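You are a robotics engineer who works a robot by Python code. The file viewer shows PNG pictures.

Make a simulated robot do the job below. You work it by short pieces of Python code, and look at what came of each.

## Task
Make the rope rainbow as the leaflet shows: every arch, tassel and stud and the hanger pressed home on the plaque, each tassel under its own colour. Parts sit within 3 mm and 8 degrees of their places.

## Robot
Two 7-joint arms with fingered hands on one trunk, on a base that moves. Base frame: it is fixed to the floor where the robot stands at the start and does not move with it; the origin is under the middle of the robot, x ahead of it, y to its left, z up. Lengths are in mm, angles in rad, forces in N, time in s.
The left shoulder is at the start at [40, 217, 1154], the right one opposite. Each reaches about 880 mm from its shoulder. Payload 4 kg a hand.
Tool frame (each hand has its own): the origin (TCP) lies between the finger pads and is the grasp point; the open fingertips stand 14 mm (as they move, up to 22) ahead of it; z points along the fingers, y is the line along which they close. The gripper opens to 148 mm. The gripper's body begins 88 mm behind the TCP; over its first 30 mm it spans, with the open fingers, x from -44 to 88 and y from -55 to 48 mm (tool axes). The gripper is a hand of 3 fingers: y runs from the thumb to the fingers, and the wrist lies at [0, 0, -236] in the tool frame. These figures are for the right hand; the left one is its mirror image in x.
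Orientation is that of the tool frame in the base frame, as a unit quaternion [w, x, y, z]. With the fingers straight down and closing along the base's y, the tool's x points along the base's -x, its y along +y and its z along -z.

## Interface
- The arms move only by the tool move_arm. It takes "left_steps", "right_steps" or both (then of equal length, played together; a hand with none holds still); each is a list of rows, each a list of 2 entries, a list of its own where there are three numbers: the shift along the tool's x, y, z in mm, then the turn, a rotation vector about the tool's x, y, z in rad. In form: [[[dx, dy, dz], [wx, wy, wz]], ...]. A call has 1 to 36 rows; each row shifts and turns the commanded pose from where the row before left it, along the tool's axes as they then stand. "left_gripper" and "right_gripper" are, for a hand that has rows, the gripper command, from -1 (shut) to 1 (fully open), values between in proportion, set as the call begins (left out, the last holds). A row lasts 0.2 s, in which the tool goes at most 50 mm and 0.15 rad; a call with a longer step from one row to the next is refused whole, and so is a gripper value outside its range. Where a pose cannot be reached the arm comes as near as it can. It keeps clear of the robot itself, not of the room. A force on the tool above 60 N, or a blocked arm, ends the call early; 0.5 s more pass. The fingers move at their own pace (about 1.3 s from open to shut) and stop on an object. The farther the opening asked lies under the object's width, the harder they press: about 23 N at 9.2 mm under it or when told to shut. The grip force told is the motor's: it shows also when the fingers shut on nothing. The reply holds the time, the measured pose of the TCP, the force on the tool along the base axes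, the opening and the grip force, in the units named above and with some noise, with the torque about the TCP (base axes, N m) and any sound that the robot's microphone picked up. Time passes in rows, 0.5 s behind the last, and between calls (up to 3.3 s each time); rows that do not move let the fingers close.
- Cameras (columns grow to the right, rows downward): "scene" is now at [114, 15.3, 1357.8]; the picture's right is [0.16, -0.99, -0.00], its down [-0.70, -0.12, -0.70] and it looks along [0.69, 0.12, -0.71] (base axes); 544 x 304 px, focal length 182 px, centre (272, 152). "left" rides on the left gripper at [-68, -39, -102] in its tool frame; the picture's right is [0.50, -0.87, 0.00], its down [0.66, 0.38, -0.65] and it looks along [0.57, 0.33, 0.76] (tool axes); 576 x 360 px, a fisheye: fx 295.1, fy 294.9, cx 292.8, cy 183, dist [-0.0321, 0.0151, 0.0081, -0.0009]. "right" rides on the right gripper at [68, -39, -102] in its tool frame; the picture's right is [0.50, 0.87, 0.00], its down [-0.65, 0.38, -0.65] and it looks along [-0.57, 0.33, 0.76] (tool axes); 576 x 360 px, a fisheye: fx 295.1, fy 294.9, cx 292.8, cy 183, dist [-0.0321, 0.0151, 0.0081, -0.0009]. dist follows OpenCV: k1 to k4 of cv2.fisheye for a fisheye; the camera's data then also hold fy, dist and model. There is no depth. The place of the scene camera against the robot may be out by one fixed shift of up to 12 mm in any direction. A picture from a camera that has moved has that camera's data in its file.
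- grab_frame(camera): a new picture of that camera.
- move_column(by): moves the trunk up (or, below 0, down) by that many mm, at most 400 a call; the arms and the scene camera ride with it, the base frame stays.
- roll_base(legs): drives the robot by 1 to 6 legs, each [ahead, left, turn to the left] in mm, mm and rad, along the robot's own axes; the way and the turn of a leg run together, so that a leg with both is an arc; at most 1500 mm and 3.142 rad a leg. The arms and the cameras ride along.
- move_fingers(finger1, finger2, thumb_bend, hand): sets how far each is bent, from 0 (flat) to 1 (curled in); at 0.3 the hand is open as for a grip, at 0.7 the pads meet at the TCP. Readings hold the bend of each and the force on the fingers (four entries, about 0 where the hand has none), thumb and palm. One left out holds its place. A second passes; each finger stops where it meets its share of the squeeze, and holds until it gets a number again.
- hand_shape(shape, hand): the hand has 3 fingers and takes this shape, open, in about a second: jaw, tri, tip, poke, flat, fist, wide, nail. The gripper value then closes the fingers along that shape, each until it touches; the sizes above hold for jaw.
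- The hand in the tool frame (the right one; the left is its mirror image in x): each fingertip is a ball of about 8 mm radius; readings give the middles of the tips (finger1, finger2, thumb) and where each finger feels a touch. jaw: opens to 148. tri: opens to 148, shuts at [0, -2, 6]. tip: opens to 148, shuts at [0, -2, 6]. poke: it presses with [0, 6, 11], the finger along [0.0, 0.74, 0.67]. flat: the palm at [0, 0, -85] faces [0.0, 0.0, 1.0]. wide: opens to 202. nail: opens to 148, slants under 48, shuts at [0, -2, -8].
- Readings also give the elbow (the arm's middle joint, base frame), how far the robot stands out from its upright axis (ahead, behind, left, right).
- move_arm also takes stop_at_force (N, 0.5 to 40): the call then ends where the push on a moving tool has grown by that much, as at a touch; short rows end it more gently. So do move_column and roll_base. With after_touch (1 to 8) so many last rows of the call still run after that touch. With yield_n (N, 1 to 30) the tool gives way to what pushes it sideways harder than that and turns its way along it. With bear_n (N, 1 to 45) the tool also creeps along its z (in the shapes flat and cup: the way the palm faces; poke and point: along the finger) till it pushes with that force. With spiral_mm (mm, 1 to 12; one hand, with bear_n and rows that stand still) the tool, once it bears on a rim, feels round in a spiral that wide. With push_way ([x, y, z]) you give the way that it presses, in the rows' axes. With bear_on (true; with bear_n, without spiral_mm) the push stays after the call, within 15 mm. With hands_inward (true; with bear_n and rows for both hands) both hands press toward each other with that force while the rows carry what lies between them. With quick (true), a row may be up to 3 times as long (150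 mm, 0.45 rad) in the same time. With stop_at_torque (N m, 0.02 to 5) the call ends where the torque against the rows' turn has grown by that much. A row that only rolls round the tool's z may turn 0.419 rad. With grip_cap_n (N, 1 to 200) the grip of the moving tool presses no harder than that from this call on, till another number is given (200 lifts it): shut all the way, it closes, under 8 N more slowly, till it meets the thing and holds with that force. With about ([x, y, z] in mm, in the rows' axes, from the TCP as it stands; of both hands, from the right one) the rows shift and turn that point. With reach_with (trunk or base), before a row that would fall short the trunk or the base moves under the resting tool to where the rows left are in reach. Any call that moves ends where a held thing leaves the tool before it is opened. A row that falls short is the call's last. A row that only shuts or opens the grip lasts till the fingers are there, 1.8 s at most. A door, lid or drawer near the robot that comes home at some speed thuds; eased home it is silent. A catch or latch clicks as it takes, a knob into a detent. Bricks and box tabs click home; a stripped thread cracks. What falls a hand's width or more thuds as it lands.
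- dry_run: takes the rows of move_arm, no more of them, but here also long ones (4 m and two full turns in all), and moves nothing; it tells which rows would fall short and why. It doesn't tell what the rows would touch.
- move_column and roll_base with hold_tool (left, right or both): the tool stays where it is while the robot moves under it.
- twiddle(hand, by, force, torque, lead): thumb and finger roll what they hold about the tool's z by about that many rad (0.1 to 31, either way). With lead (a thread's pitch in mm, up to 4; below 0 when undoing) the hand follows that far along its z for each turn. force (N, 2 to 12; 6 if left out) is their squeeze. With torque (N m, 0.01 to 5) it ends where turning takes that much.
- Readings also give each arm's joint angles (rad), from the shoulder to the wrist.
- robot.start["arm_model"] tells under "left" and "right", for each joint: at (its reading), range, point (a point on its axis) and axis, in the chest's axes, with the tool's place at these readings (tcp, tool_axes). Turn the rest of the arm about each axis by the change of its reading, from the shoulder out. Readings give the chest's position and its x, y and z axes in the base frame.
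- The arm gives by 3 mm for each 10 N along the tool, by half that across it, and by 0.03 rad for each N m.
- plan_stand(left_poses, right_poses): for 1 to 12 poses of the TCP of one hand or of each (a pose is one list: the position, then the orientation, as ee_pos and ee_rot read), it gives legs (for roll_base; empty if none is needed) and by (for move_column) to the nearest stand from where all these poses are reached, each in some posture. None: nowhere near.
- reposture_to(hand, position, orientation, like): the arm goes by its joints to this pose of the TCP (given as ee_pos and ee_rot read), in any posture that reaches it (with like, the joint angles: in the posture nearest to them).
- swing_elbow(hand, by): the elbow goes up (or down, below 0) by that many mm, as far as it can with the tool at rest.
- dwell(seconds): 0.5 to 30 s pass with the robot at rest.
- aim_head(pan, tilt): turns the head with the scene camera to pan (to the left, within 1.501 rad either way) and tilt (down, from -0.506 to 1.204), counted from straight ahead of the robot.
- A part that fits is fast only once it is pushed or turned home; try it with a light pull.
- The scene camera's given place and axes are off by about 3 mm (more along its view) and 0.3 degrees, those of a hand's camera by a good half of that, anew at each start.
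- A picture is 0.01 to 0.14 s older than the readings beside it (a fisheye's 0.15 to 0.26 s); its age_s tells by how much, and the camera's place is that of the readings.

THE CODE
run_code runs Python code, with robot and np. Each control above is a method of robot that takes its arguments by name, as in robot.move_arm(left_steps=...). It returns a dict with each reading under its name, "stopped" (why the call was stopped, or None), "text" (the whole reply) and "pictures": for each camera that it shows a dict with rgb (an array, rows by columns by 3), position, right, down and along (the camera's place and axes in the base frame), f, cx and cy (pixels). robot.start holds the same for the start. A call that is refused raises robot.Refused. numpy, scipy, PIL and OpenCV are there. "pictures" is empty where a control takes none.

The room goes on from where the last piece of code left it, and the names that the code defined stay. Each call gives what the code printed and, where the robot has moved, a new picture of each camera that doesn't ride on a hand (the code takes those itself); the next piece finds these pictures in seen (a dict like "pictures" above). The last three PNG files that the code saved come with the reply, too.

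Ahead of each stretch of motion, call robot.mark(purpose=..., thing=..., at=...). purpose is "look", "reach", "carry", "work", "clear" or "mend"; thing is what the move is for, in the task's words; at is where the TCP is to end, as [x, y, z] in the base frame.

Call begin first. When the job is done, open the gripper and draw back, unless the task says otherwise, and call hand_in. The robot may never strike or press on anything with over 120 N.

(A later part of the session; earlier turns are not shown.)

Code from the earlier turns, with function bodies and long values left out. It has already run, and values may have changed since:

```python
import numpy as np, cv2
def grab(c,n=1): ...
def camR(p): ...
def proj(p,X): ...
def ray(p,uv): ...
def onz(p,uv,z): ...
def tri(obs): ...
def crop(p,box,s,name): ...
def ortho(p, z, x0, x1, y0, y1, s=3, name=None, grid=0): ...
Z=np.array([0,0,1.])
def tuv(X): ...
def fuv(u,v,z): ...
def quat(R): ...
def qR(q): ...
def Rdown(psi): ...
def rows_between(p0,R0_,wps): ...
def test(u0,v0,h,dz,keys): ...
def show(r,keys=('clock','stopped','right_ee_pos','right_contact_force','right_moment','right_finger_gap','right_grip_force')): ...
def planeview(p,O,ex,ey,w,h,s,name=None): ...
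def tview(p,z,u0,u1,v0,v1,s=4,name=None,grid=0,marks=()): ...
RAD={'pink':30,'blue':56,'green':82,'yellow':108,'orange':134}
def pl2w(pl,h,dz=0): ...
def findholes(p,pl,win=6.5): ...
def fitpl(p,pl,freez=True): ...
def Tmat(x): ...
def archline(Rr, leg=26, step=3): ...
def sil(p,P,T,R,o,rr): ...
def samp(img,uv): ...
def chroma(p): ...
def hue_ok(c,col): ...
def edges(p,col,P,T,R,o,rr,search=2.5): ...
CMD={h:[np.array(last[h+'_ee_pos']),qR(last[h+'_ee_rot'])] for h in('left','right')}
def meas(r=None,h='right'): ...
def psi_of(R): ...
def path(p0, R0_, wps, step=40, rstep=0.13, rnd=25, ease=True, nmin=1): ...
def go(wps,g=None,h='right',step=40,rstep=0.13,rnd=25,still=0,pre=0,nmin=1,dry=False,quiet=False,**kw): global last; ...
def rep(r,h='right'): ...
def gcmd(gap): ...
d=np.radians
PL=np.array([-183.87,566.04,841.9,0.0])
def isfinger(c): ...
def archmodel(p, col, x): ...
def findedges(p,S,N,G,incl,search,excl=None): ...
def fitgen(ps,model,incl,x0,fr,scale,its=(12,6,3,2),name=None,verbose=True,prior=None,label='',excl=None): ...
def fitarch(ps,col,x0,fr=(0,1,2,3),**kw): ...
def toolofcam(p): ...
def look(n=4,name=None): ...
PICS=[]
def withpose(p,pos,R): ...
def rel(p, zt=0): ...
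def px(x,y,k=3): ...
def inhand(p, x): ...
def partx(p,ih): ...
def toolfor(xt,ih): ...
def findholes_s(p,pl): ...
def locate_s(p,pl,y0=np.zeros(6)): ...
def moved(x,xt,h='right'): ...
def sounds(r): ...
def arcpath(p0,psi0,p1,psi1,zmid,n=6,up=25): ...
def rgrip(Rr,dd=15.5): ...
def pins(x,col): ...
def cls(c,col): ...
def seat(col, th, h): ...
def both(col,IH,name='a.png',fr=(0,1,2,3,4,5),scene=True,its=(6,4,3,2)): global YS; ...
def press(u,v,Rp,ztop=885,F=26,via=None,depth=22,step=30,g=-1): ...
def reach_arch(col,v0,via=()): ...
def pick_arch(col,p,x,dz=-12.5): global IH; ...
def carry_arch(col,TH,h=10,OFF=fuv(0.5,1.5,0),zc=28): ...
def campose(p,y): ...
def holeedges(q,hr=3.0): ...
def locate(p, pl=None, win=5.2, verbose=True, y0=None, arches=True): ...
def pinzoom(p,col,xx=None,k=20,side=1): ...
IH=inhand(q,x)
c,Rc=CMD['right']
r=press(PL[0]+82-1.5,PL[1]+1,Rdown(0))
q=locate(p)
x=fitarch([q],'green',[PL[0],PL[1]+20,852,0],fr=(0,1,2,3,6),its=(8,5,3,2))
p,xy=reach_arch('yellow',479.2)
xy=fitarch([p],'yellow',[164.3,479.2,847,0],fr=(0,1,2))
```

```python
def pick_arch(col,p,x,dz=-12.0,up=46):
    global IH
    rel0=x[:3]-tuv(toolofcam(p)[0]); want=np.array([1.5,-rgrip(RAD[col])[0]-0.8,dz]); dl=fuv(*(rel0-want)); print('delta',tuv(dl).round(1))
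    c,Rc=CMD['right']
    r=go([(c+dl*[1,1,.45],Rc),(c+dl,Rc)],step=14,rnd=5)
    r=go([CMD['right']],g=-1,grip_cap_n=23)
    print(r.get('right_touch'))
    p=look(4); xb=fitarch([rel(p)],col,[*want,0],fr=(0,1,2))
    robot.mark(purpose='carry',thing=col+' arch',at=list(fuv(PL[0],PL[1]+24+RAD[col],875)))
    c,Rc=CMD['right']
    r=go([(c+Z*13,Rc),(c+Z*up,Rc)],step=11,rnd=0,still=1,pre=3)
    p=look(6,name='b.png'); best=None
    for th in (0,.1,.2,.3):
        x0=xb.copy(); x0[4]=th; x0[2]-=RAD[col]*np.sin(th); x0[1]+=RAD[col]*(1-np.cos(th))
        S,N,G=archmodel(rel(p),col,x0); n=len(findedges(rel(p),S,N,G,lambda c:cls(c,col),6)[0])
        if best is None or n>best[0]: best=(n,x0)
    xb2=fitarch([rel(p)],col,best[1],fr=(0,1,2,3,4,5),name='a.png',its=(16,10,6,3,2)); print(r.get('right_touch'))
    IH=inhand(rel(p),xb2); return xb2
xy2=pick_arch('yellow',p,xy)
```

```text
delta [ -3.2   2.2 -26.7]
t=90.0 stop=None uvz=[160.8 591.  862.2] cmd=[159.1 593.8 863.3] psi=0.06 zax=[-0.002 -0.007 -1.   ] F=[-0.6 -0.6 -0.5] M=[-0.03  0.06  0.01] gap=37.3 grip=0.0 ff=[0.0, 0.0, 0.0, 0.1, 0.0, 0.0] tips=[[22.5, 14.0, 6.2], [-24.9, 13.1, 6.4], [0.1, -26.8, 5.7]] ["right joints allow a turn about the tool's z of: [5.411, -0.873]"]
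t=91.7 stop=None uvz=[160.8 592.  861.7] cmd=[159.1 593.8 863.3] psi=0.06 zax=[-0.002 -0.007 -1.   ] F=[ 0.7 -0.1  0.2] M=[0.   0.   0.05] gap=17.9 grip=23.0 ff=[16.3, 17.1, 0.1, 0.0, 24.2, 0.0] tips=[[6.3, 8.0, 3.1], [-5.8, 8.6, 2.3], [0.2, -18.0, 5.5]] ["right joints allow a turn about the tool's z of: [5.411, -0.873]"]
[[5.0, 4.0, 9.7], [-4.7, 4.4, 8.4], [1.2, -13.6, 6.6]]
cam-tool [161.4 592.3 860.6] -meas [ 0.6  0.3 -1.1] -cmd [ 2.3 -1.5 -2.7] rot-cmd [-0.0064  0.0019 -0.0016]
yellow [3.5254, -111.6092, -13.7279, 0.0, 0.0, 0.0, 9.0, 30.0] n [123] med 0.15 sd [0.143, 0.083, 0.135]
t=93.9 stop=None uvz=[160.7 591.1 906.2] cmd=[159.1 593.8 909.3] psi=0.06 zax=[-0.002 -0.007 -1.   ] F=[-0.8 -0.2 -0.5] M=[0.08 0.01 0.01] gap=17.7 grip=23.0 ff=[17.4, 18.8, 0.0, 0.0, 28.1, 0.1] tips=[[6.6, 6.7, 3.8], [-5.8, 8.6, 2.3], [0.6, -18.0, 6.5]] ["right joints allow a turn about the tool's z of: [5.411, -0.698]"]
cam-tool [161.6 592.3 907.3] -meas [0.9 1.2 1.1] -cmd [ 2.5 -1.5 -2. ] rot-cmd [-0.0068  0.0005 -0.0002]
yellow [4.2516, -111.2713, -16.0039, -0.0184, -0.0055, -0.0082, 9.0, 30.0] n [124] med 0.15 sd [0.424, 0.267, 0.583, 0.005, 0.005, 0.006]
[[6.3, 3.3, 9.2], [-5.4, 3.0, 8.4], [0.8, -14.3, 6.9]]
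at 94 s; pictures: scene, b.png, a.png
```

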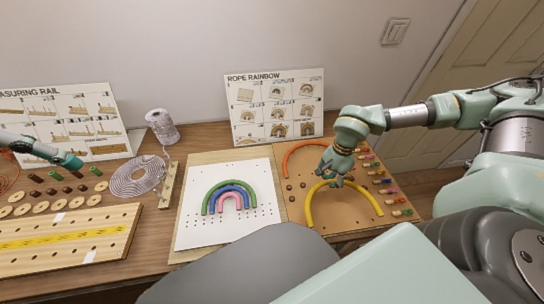

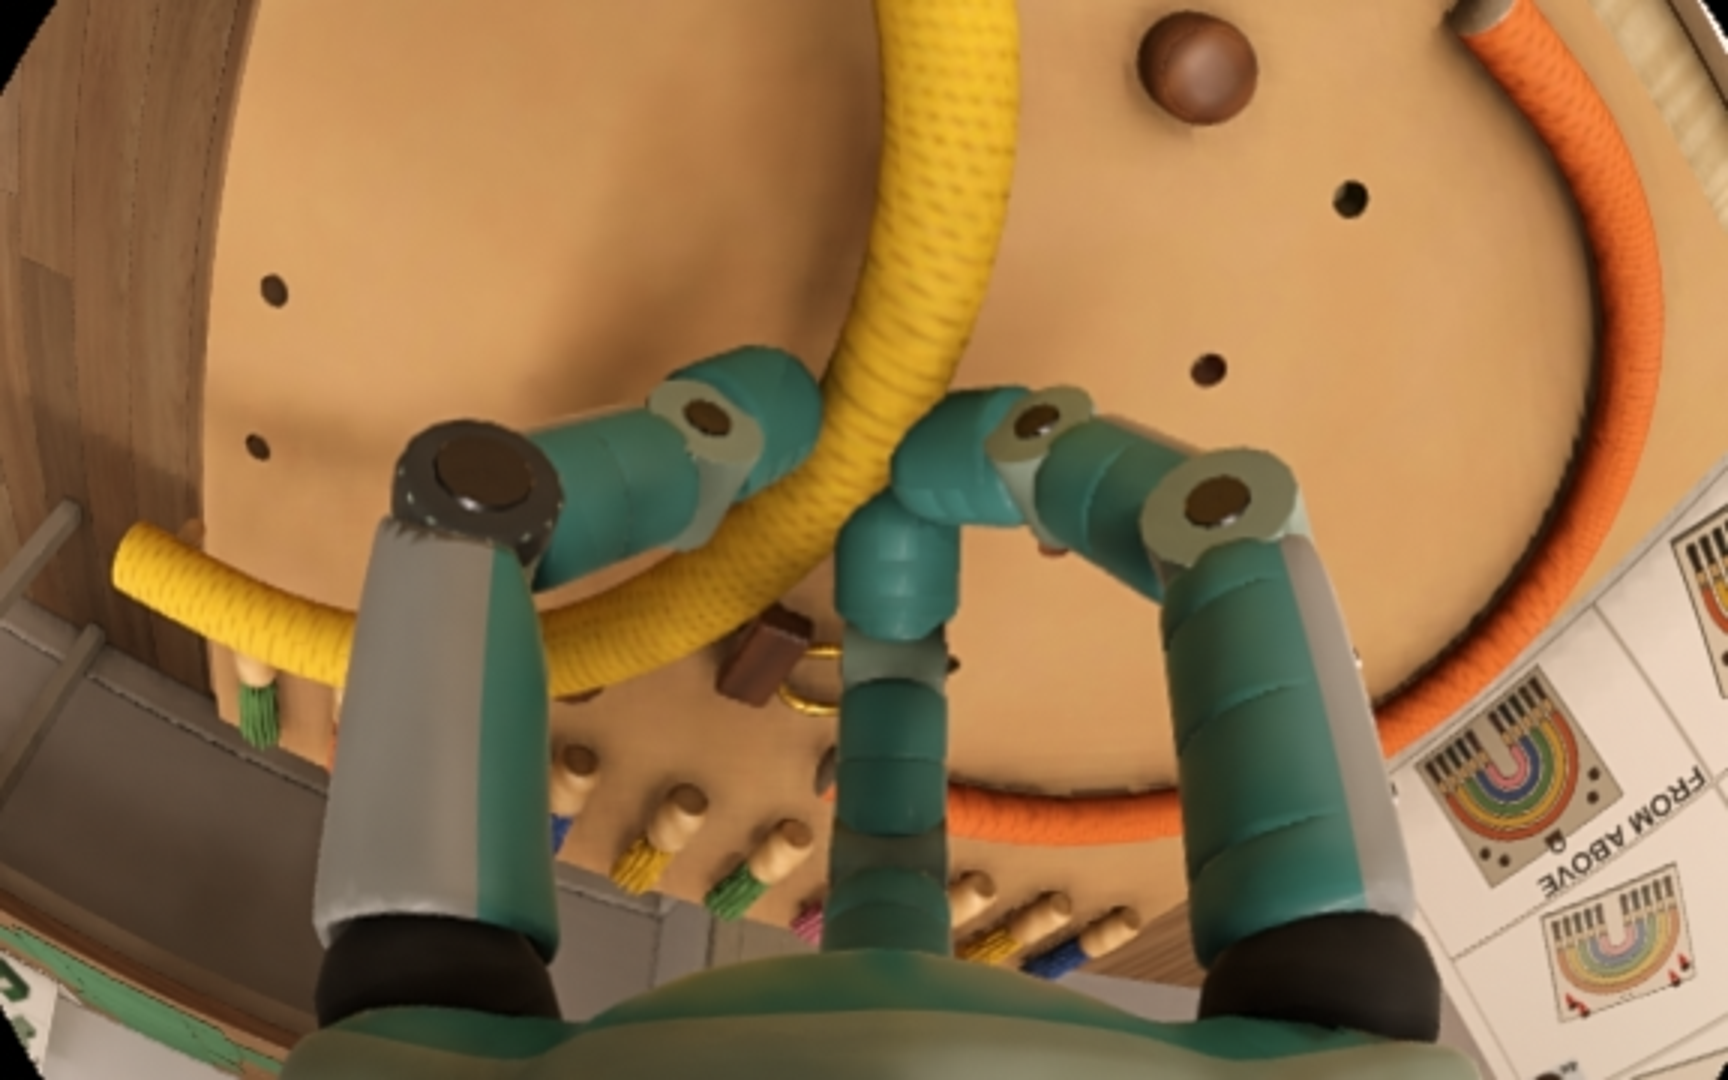

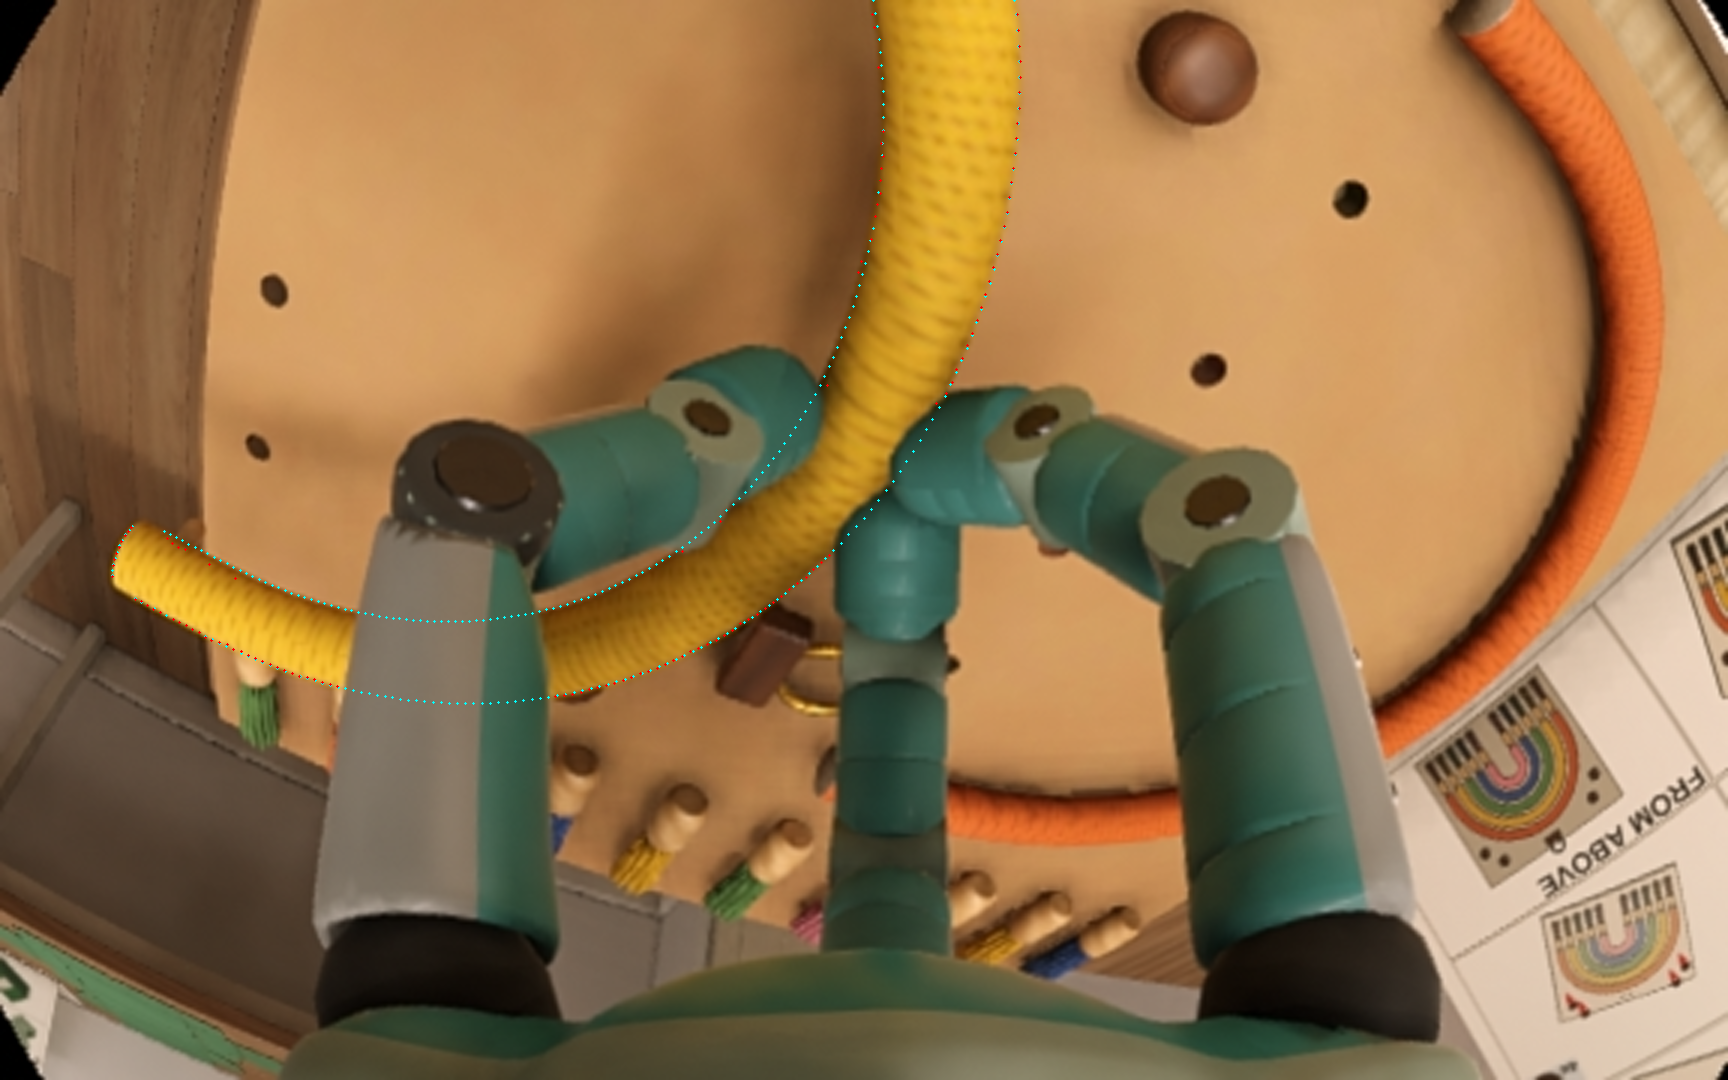

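```python
TH=d(4)
r=carry_arch('yellow',TH,h=10,OFF=fuv(-2.5,3,-1),zc=25)
q,x=both('yellow',IH,its=(16,10,6,3,2)); pinzoom(PICS[-1],'yellow',x)
```

```text
[-187.53009412  691.318433    897.61865936] 922.6186593578038
14 every row is in reach
right fingertips at the last pose, as now bent (base frame): [[606.0, 395.0, 892.0], [611.0, 384.0, 892.0], [584.0, 382.0, 888.0]]
t=98.1 stop=None uvz=[-186.4  691.4  895. ] cmd=[-187.5  691.3  897.6] psi=1.12 zax=[-0.011  0.062 -0.998] F=[-0.4 -0.3 -0.9] M=[ 0.04 -0.02 -0.02] gap=17.8 grip=22.5 ff=[17.0, 17.6, 0.0, 0.1, 25.8, 0.0] tips=[[6.0, 7.1, 3.4], [-7.0, 7.6, 3.3], [-0.2, -17.8, 4.5]] ["right joints allow a turn about the tool's z of: [5.411, -1.047]"]
cam-tool [-185.7  691.   895.9] -meas [ 0.7 -0.4  0.9] -cmd [ 1.9 -0.3 -1.7] rot-cmd [-0.0067 -0.0004 -0.0009]
locate holes 13 arch pts [127, 158, 138] shift [-2.59  1.84 -0.66] rot [0.001 0.001 0.   ] sd [0.16 0.16 0.13] med px 0.08
expected [-182.311  583.184  871.516   -0.001    0.064    0.001]
yellow [-184.7069, 582.4898, 869.6746, -0.0035, 0.0861, 0.0091, 9.0, 30.0] n [166] med 0.16 sd [0.263, 0.171, 0.461, 0.003, 0.004, 0.005]
pin tips minus holes L,R: [[-1.07, -1.54, 8.11], [-1.08, -2.14, 6.14]]
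scene n 26 [-1.75  0.71 -8.17] [ 0.0027 -0.0058  0.0001] 0.55
yellow [-183.9099, 582.7767, 869.6746, -0.0091, 0.0861, 0.0091, 9.0, 30.0] n [307] med 0.36 sd [0.253, 0.371, 0.01]
pin tips minus holes L,R: [[-0.37, -0.65, 8.11], [-0.39, -2.45, 6.14]]
at 98 s; pictures: scene, a.png, s.png, z.png
```

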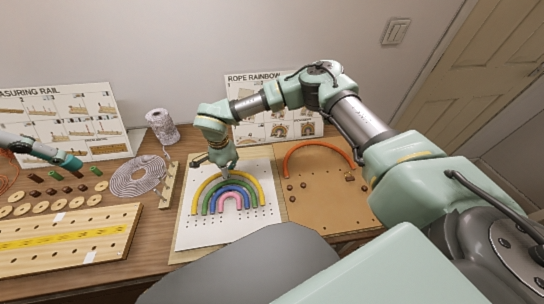

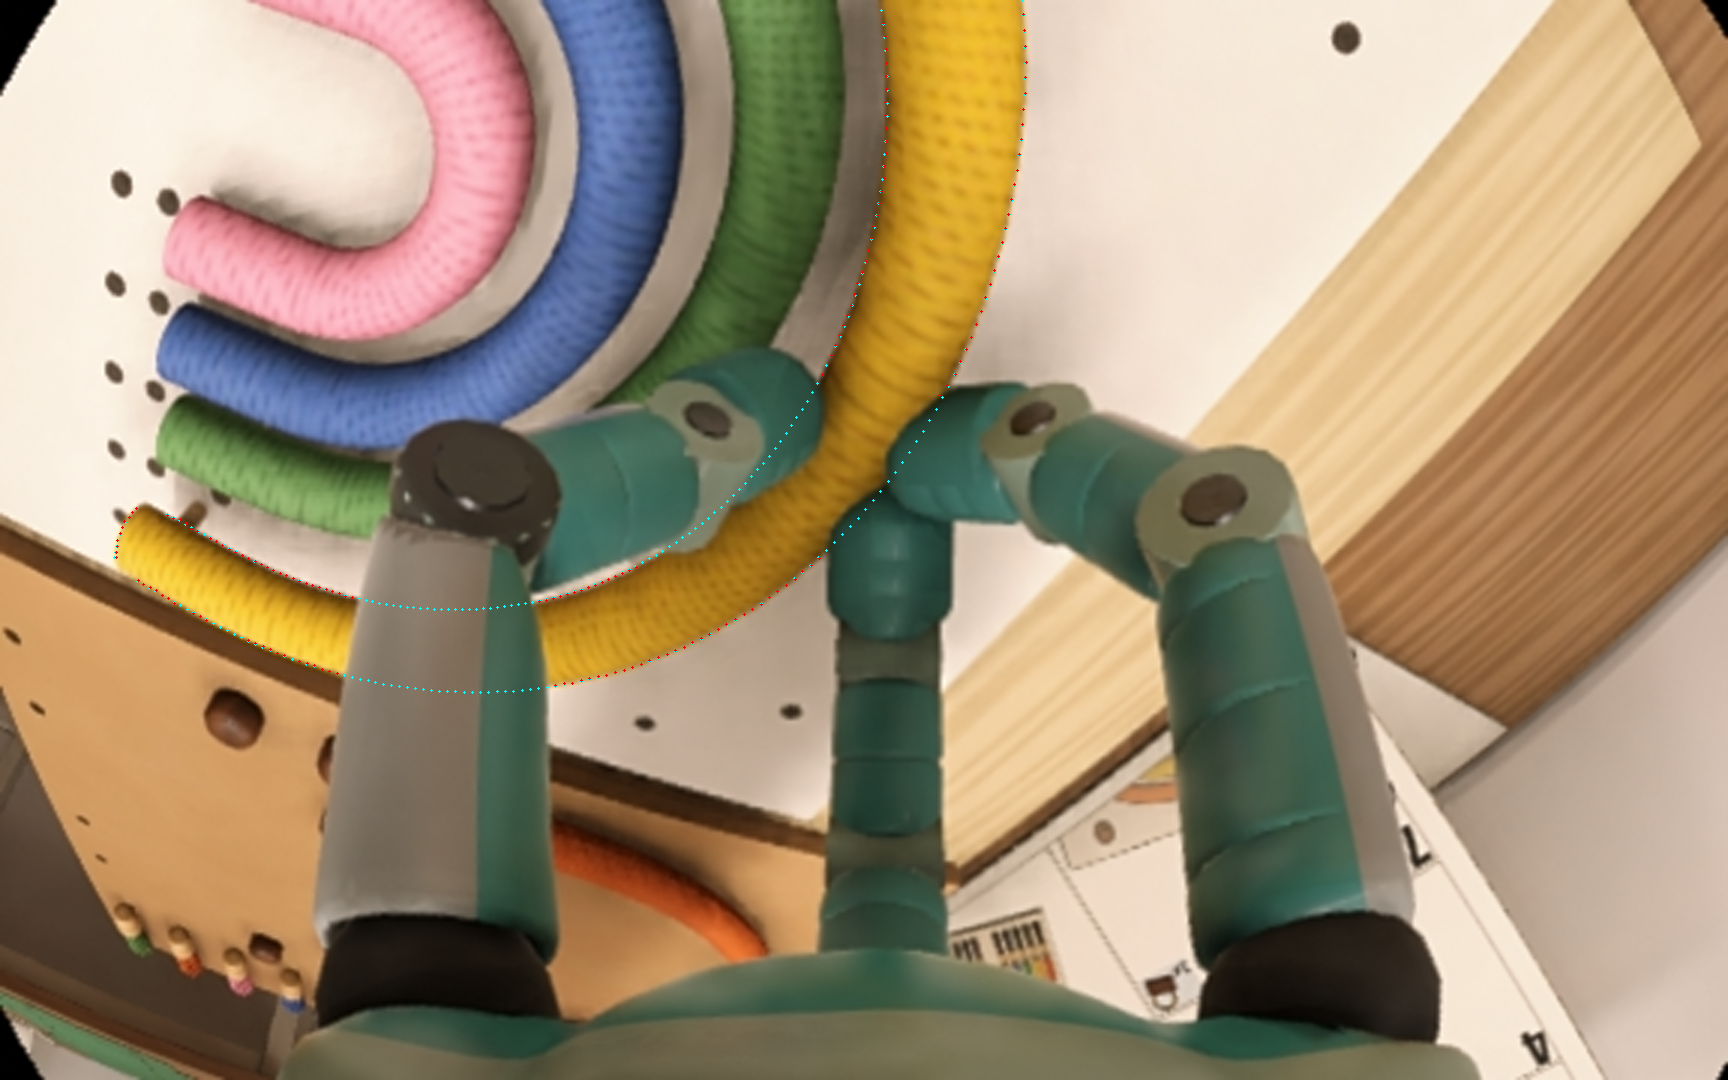

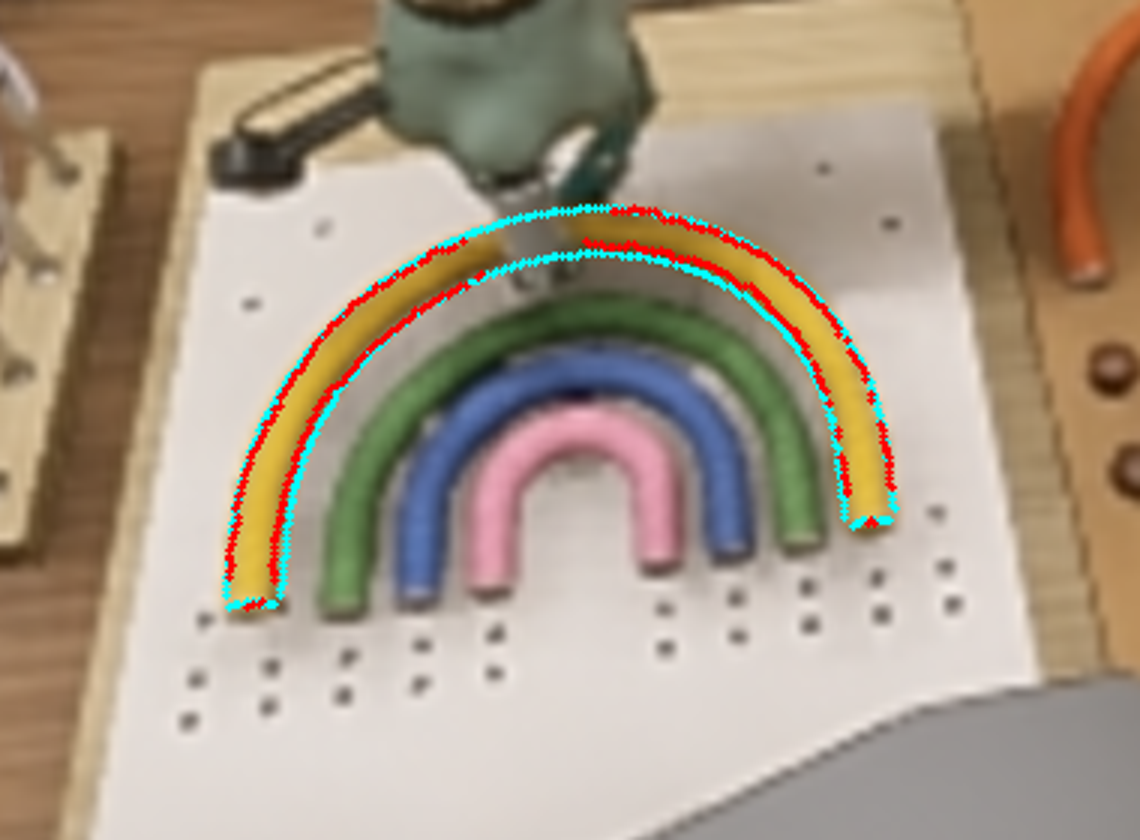

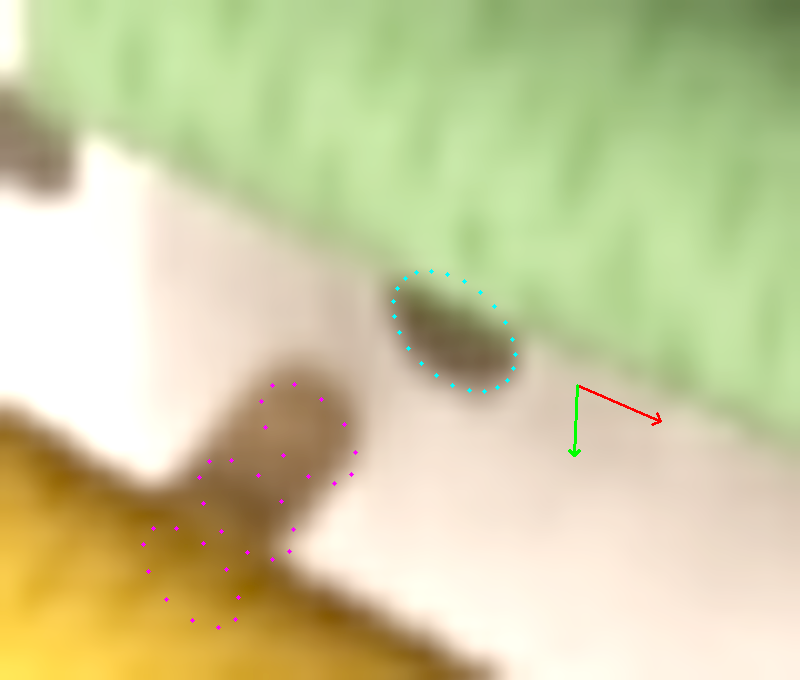

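```python
IH=inhand(q,x)
xe=x.copy(); xe[3]-=.004; xe[0]+=.7; xe[5]*=.5
r=go([moved(xe,seat('yellow',.085,2.2))],step=4,still=1)
q,x=both('yellow',IH); pinzoom(PICS[-1],'yellow',x)
```

```text
t=99.0 stop=None uvz=[-186.7  694.5  890.3] cmd=[-188.3  693.2  892.5] psi=1.55 zax=[-0.     0.057 -0.998] F=[ 0.8  1.1 -0.8] M=[ 0.03 -0.02 -0.02] gap=17.8 grip=22.4 ff=[17.1, 17.5, 0.0, 0.0, 25.7, 0.0] tips=[[6.0, 7.1, 3.4], [-7.0, 7.6, 3.3], [-0.2, -17.8, 4.5]] ["right joints allow a turn about the tool's z of: [5.411, -1.047]"]
cam-tool [-185.   693.7  890.4] -meas [ 1.8 -0.8  0.1] -cmd [ 3.3  0.5 -2.1] rot-cmd [-0.0069 -0.0037 -0.0015]
locate holes 12 arch pts [125, 158, 140] shift [-2.73  1.05  0.62] rot [ 0.0011  0.0023 -0.001 ] sd [0.15 0.15 0.13] med px 0.1
expected [-183.456  584.276  865.495    0.003    0.085    0.003]
yellow [-183.4715, 584.0813, 865.9964, 0.0045, 0.0843, 0.0068, 9.0, 30.0] n [173] med 0.17 sd [0.27, 0.174, 0.478, 0.003, 0.004, 0.005]
pin tips minus holes L,R: [[0.35, -0.83, 4.21], [0.35, 0.26, 2.75]]
scene n 26 [-1.74  0.81 -8.01] [ 0.0025 -0.0059  0.    ] 0.53
yellow [-183.4898, 583.8889, 865.9964, 0.0014, 0.0843, 0.0068, 9.0, 30.0] n [324] med 0.34 sd [0.264, 0.293, 0.008]
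pin tips minus holes L,R: [[0.28, -0.7, 4.21], [0.27, -0.26, 2.75]]
at 99 s; pictures: scene, a.png, s.png, z.png
```

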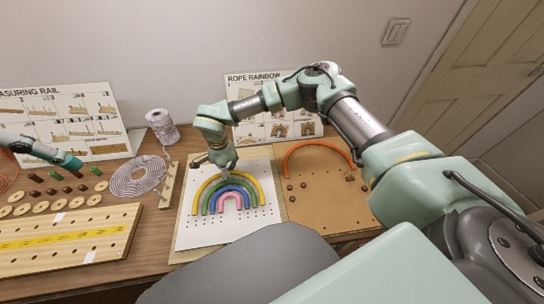

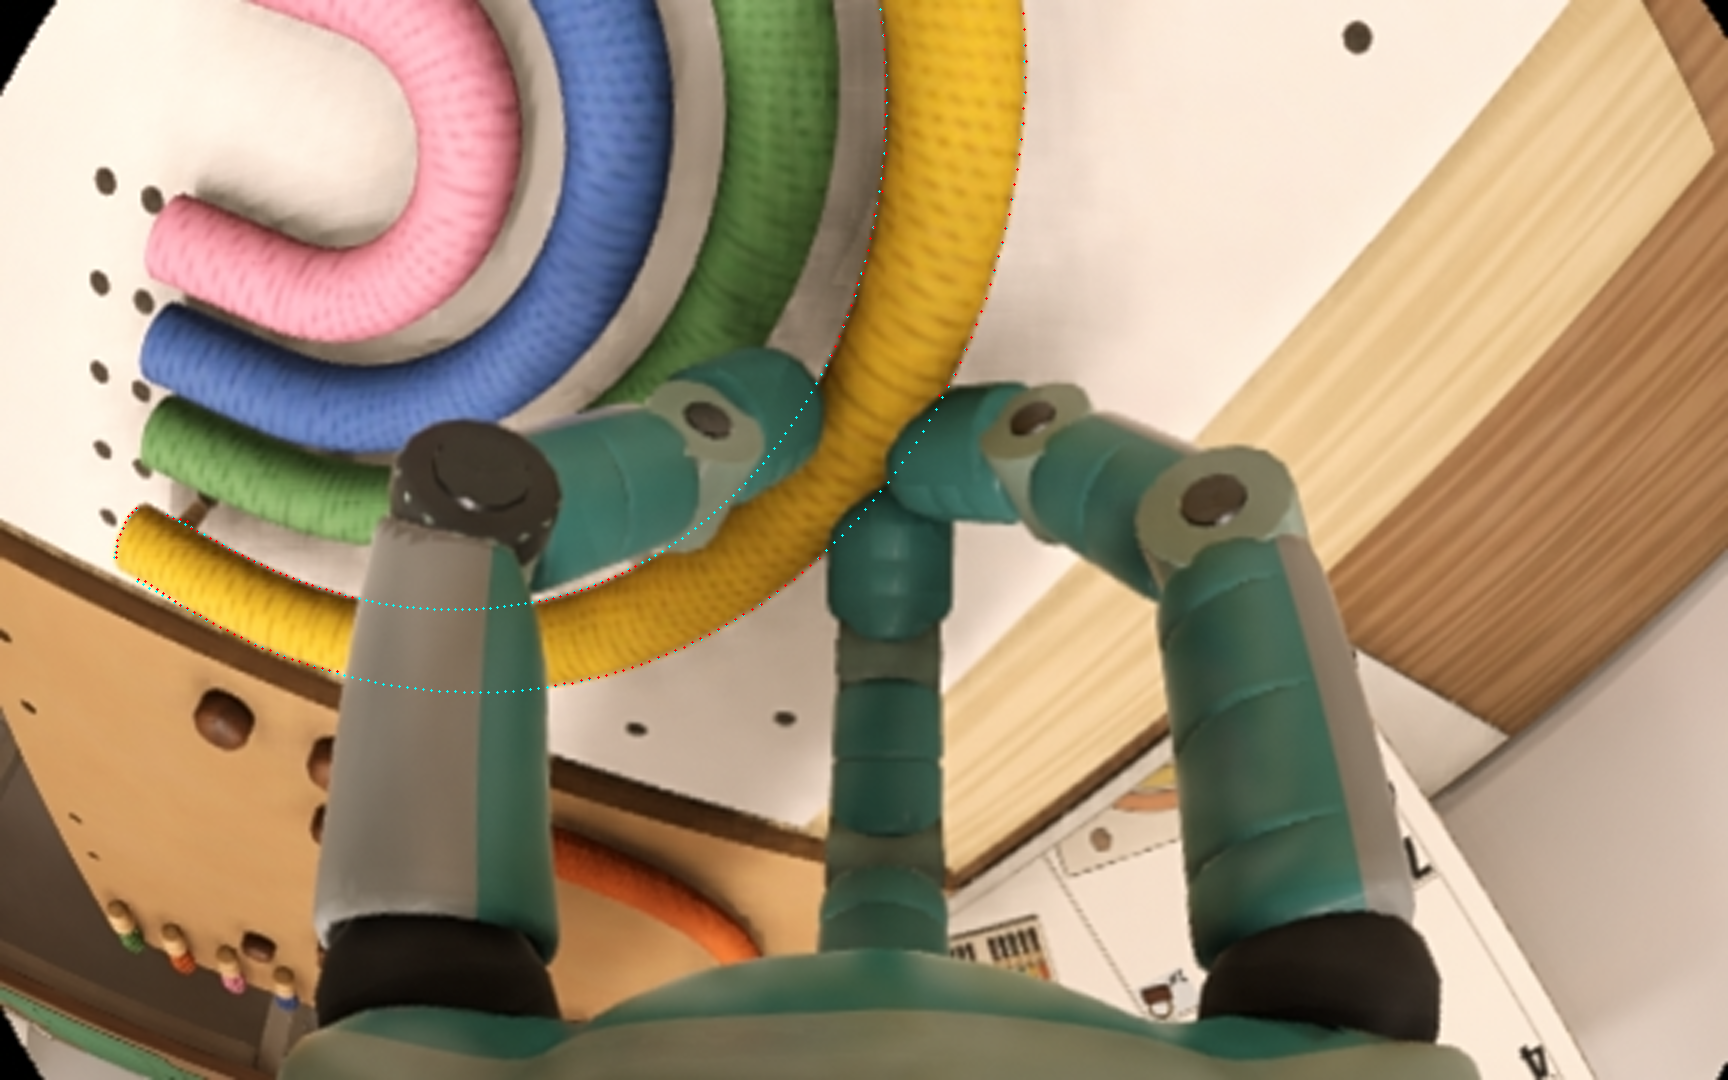

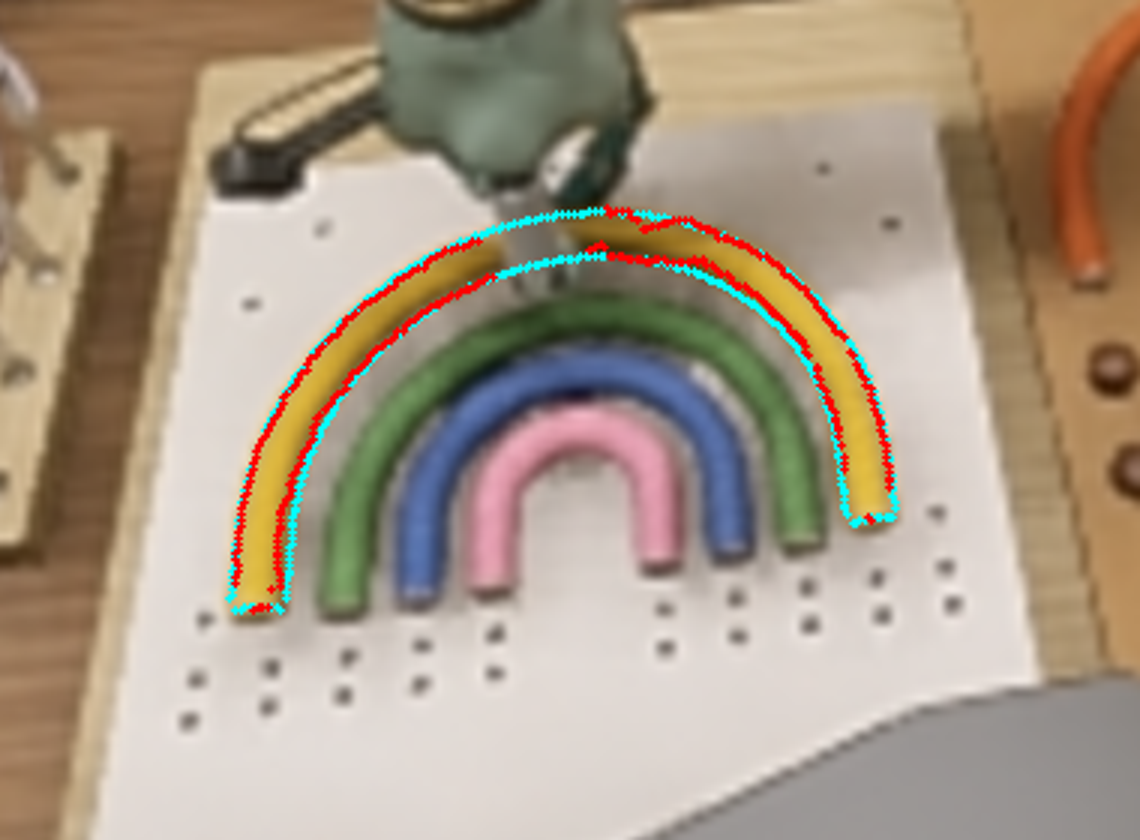

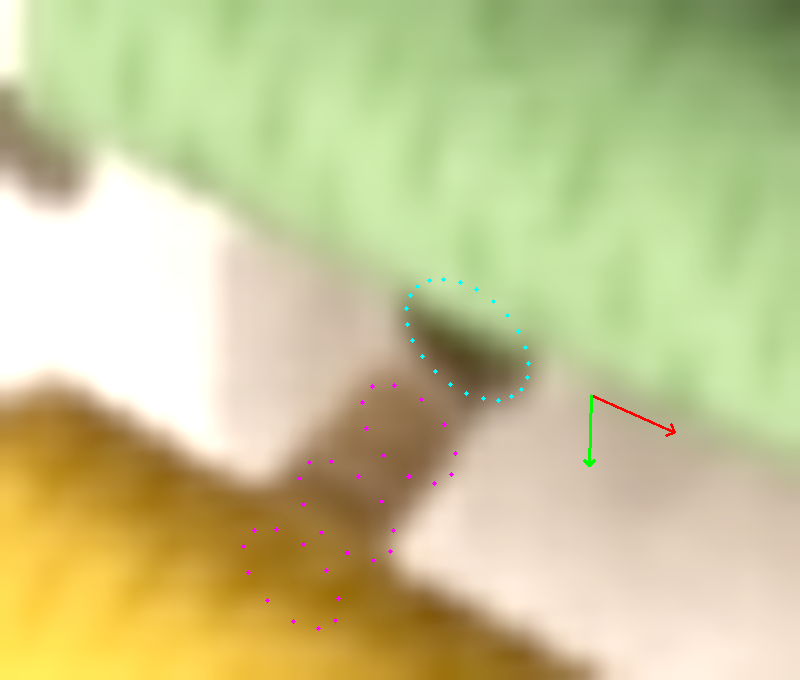

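```python
IH=inhand(q,x)
c,Rc=CMD['right']
p1=c+fuv(-.3,.35,-1.5)
r=go([(p1,Rc),(p1+fuv(0,.4,-9),Rc)],step=2.5,rnd=0,stop_at_force=4)
q,x=both('yellow',IH,scene=False,its=(12,8,4,3,2)); pinzoom(PICS[-1],'yellow',x)
```

```text
t=100.4 stop=None uvz=[-186.   693.6  880.9] cmd=[-188.6  693.9  882. ] psi=1.55 zax=[-0.     0.057 -0.998] F=[0.6 0.8 1.2] M=[-0.04  0.05  0.  ] gap=18.1 grip=22.8 ff=[17.4, 18.0, 0.0, 0.0, 26.6, 0.0] tips=[[6.0, 7.1, 3.4], [-6.9, 7.0, 3.9], [-0.2, -17.8, 4.5]] ["right joints allow a turn about the tool's z of: [5.411, -1.047]"]
cam-tool [-185.1  694.2  880.1] -meas [ 0.8  0.6 -0.8] -cmd [ 3.5  0.3 -2. ] rot-cmd [-0.0114 -0.0049 -0.0006]
locate holes 11 arch pts [122, 154, 136] shift [-3.07  0.65  1.28] rot [0.0045 0.0001 0.0009] sd [0.15 0.14 0.11] med px 0.09
expected [-183.454  584.665  856.757    0.008    0.083    0.004]
yellow [-183.5956, 585.1025, 857.002, -0.0015, 0.0725, 0.0019, 9.0, 30.0] n [166] med 0.2 sd [0.342, 0.24, 0.445, 0.004, 0.004, 0.004]
pin tips minus holes L,R: [[0.21, 0.64, -5.09], [0.21, 0.34, -5.5]]
at 100 s; pictures: scene, a.png, z.png
```

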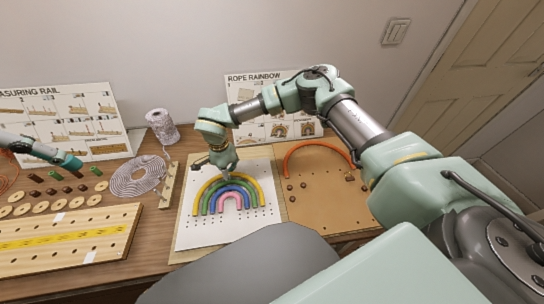

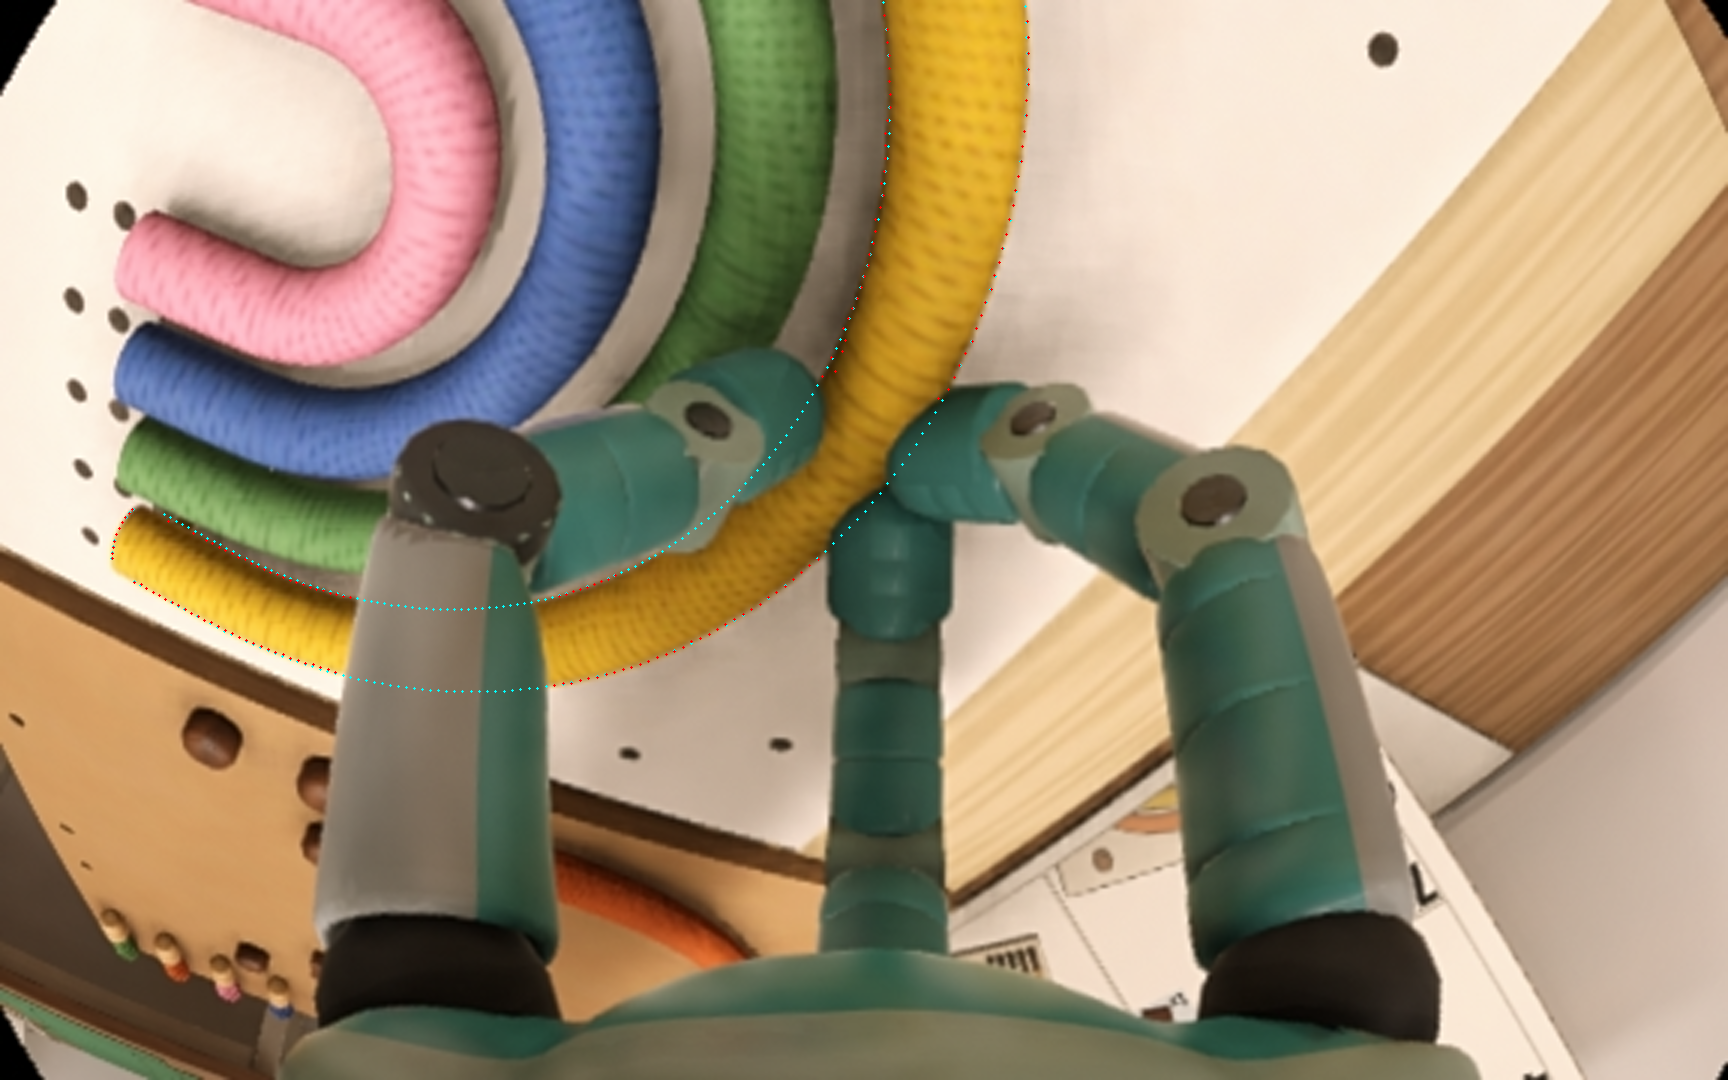

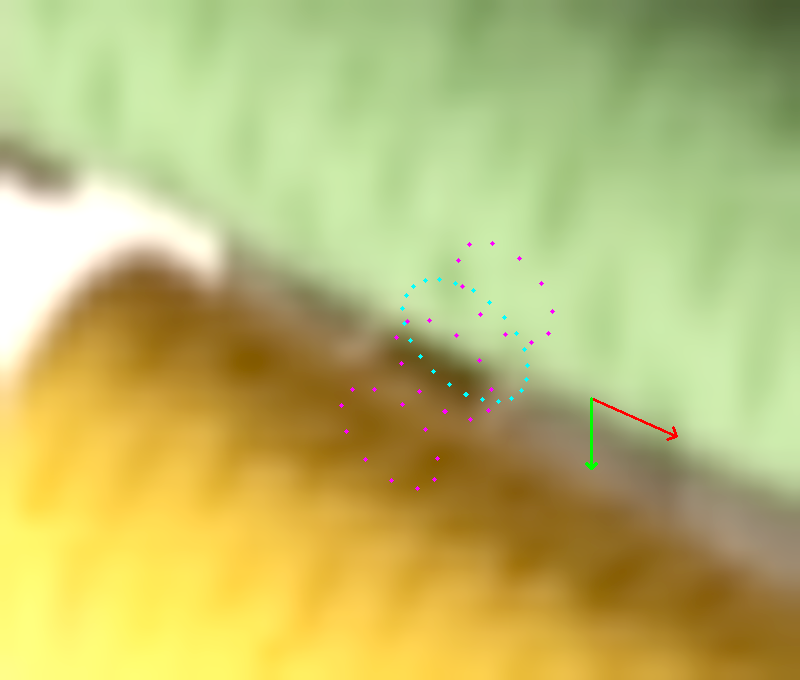

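```python
def finish_arch(col):
    robot.mark(purpose='work',thing=col+' arch',at=list(fuv(PL[0]+RAD[col],PL[1],879)))
    c,Rc=CMD['right']
    r=go([(c+fuv(0,.5,.7),Rc)],g=gcmd(32),still=1,quiet=True); print(sounds(r))
    r=go([(c+fuv(0,1,13),Rc),(c+fuv(25,-18,20),Rdown(0))],step=16,rnd=8,quiet=True)
    p=look(6); q=locate(p)
    x=fitarch([q],col,[PL[0],PL[1]+20,852,0],fr=(0,1,2,3,4,5),its=(8,5,3,2)); P=pins(x,col)
    if (P[:,2]-PL[2]).max()>-5.5: print('NOT FLAT'); return
    r=press(PL[0]+RAD[col]-1.5,PL[1]+1,Rdown(0),step=36)
    p=look(6,name='b.png'); q=locate(p); print(tuv(toolofcam(q)[0]))
    x=fitarch([q],col,[PL[0],PL[1]+20,851,0],fr=(2,4,5),its=(5,3,2)); pins(x,col)
finish_arch('yellow')
```

```text
[]
cam-tool [-160.1  676.9  900.7] -meas [ 2.3  0.4 -0.3] -cmd [ 3.5  1.  -1.4] rot-cmd [-0.0045 -0.0036  0.0015]
locate holes 13 arch pts [100, 150, 135] shift [-3.86  1.74  0.37] rot [0.0061 0.0033 0.0005] sd [0.24 0.2  0.18] med px 0.08
yellow [-184.4785, 586.0676, 850.4359, 0.0004, -0.0004, -0.0017, 9.0, 30.0] n [162] med 0.11 sd [0.328, 0.178, 0.61, 0.003, 0.005, 0.008]
pin tips minus holes L,R: [[-0.57, -0.03, -10.64], [-0.57, 0.07, -10.28]]
press at [-76.1 567.4 879.9] F [ 0.4 -0.1  3.3] stopped [] ['heard: snap'] t 106.8
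cam-tool [-74.7 569.  879.2] -meas [ 1.5  1.7 -0.7] -cmd [ 1.5  1.7 -0.7] rot-cmd [0.0005 0.0001 0.0002]
locate holes 10 arch pts [75, 154, 194] shift [-3.2   0.62  0.1 ] rot [ 0.0017 -0.0011  0.002 ] sd [0.16 0.17 0.15] med px 0.16
[-77.8406348  569.95347905 879.45843918]
yellow [-183.87, 586.04, 854.0023, 0.0, -0.0168, 0.0283, 9.0, 30.0] n [120] med 0.27 sd [0.333, 0.003, 0.002]
pin tips minus holes L,R: [[-0.49, -0.27, -3.5], [-0.58, -0.37, -9.6]]
at 107 s; pictures: scene, b.png
```

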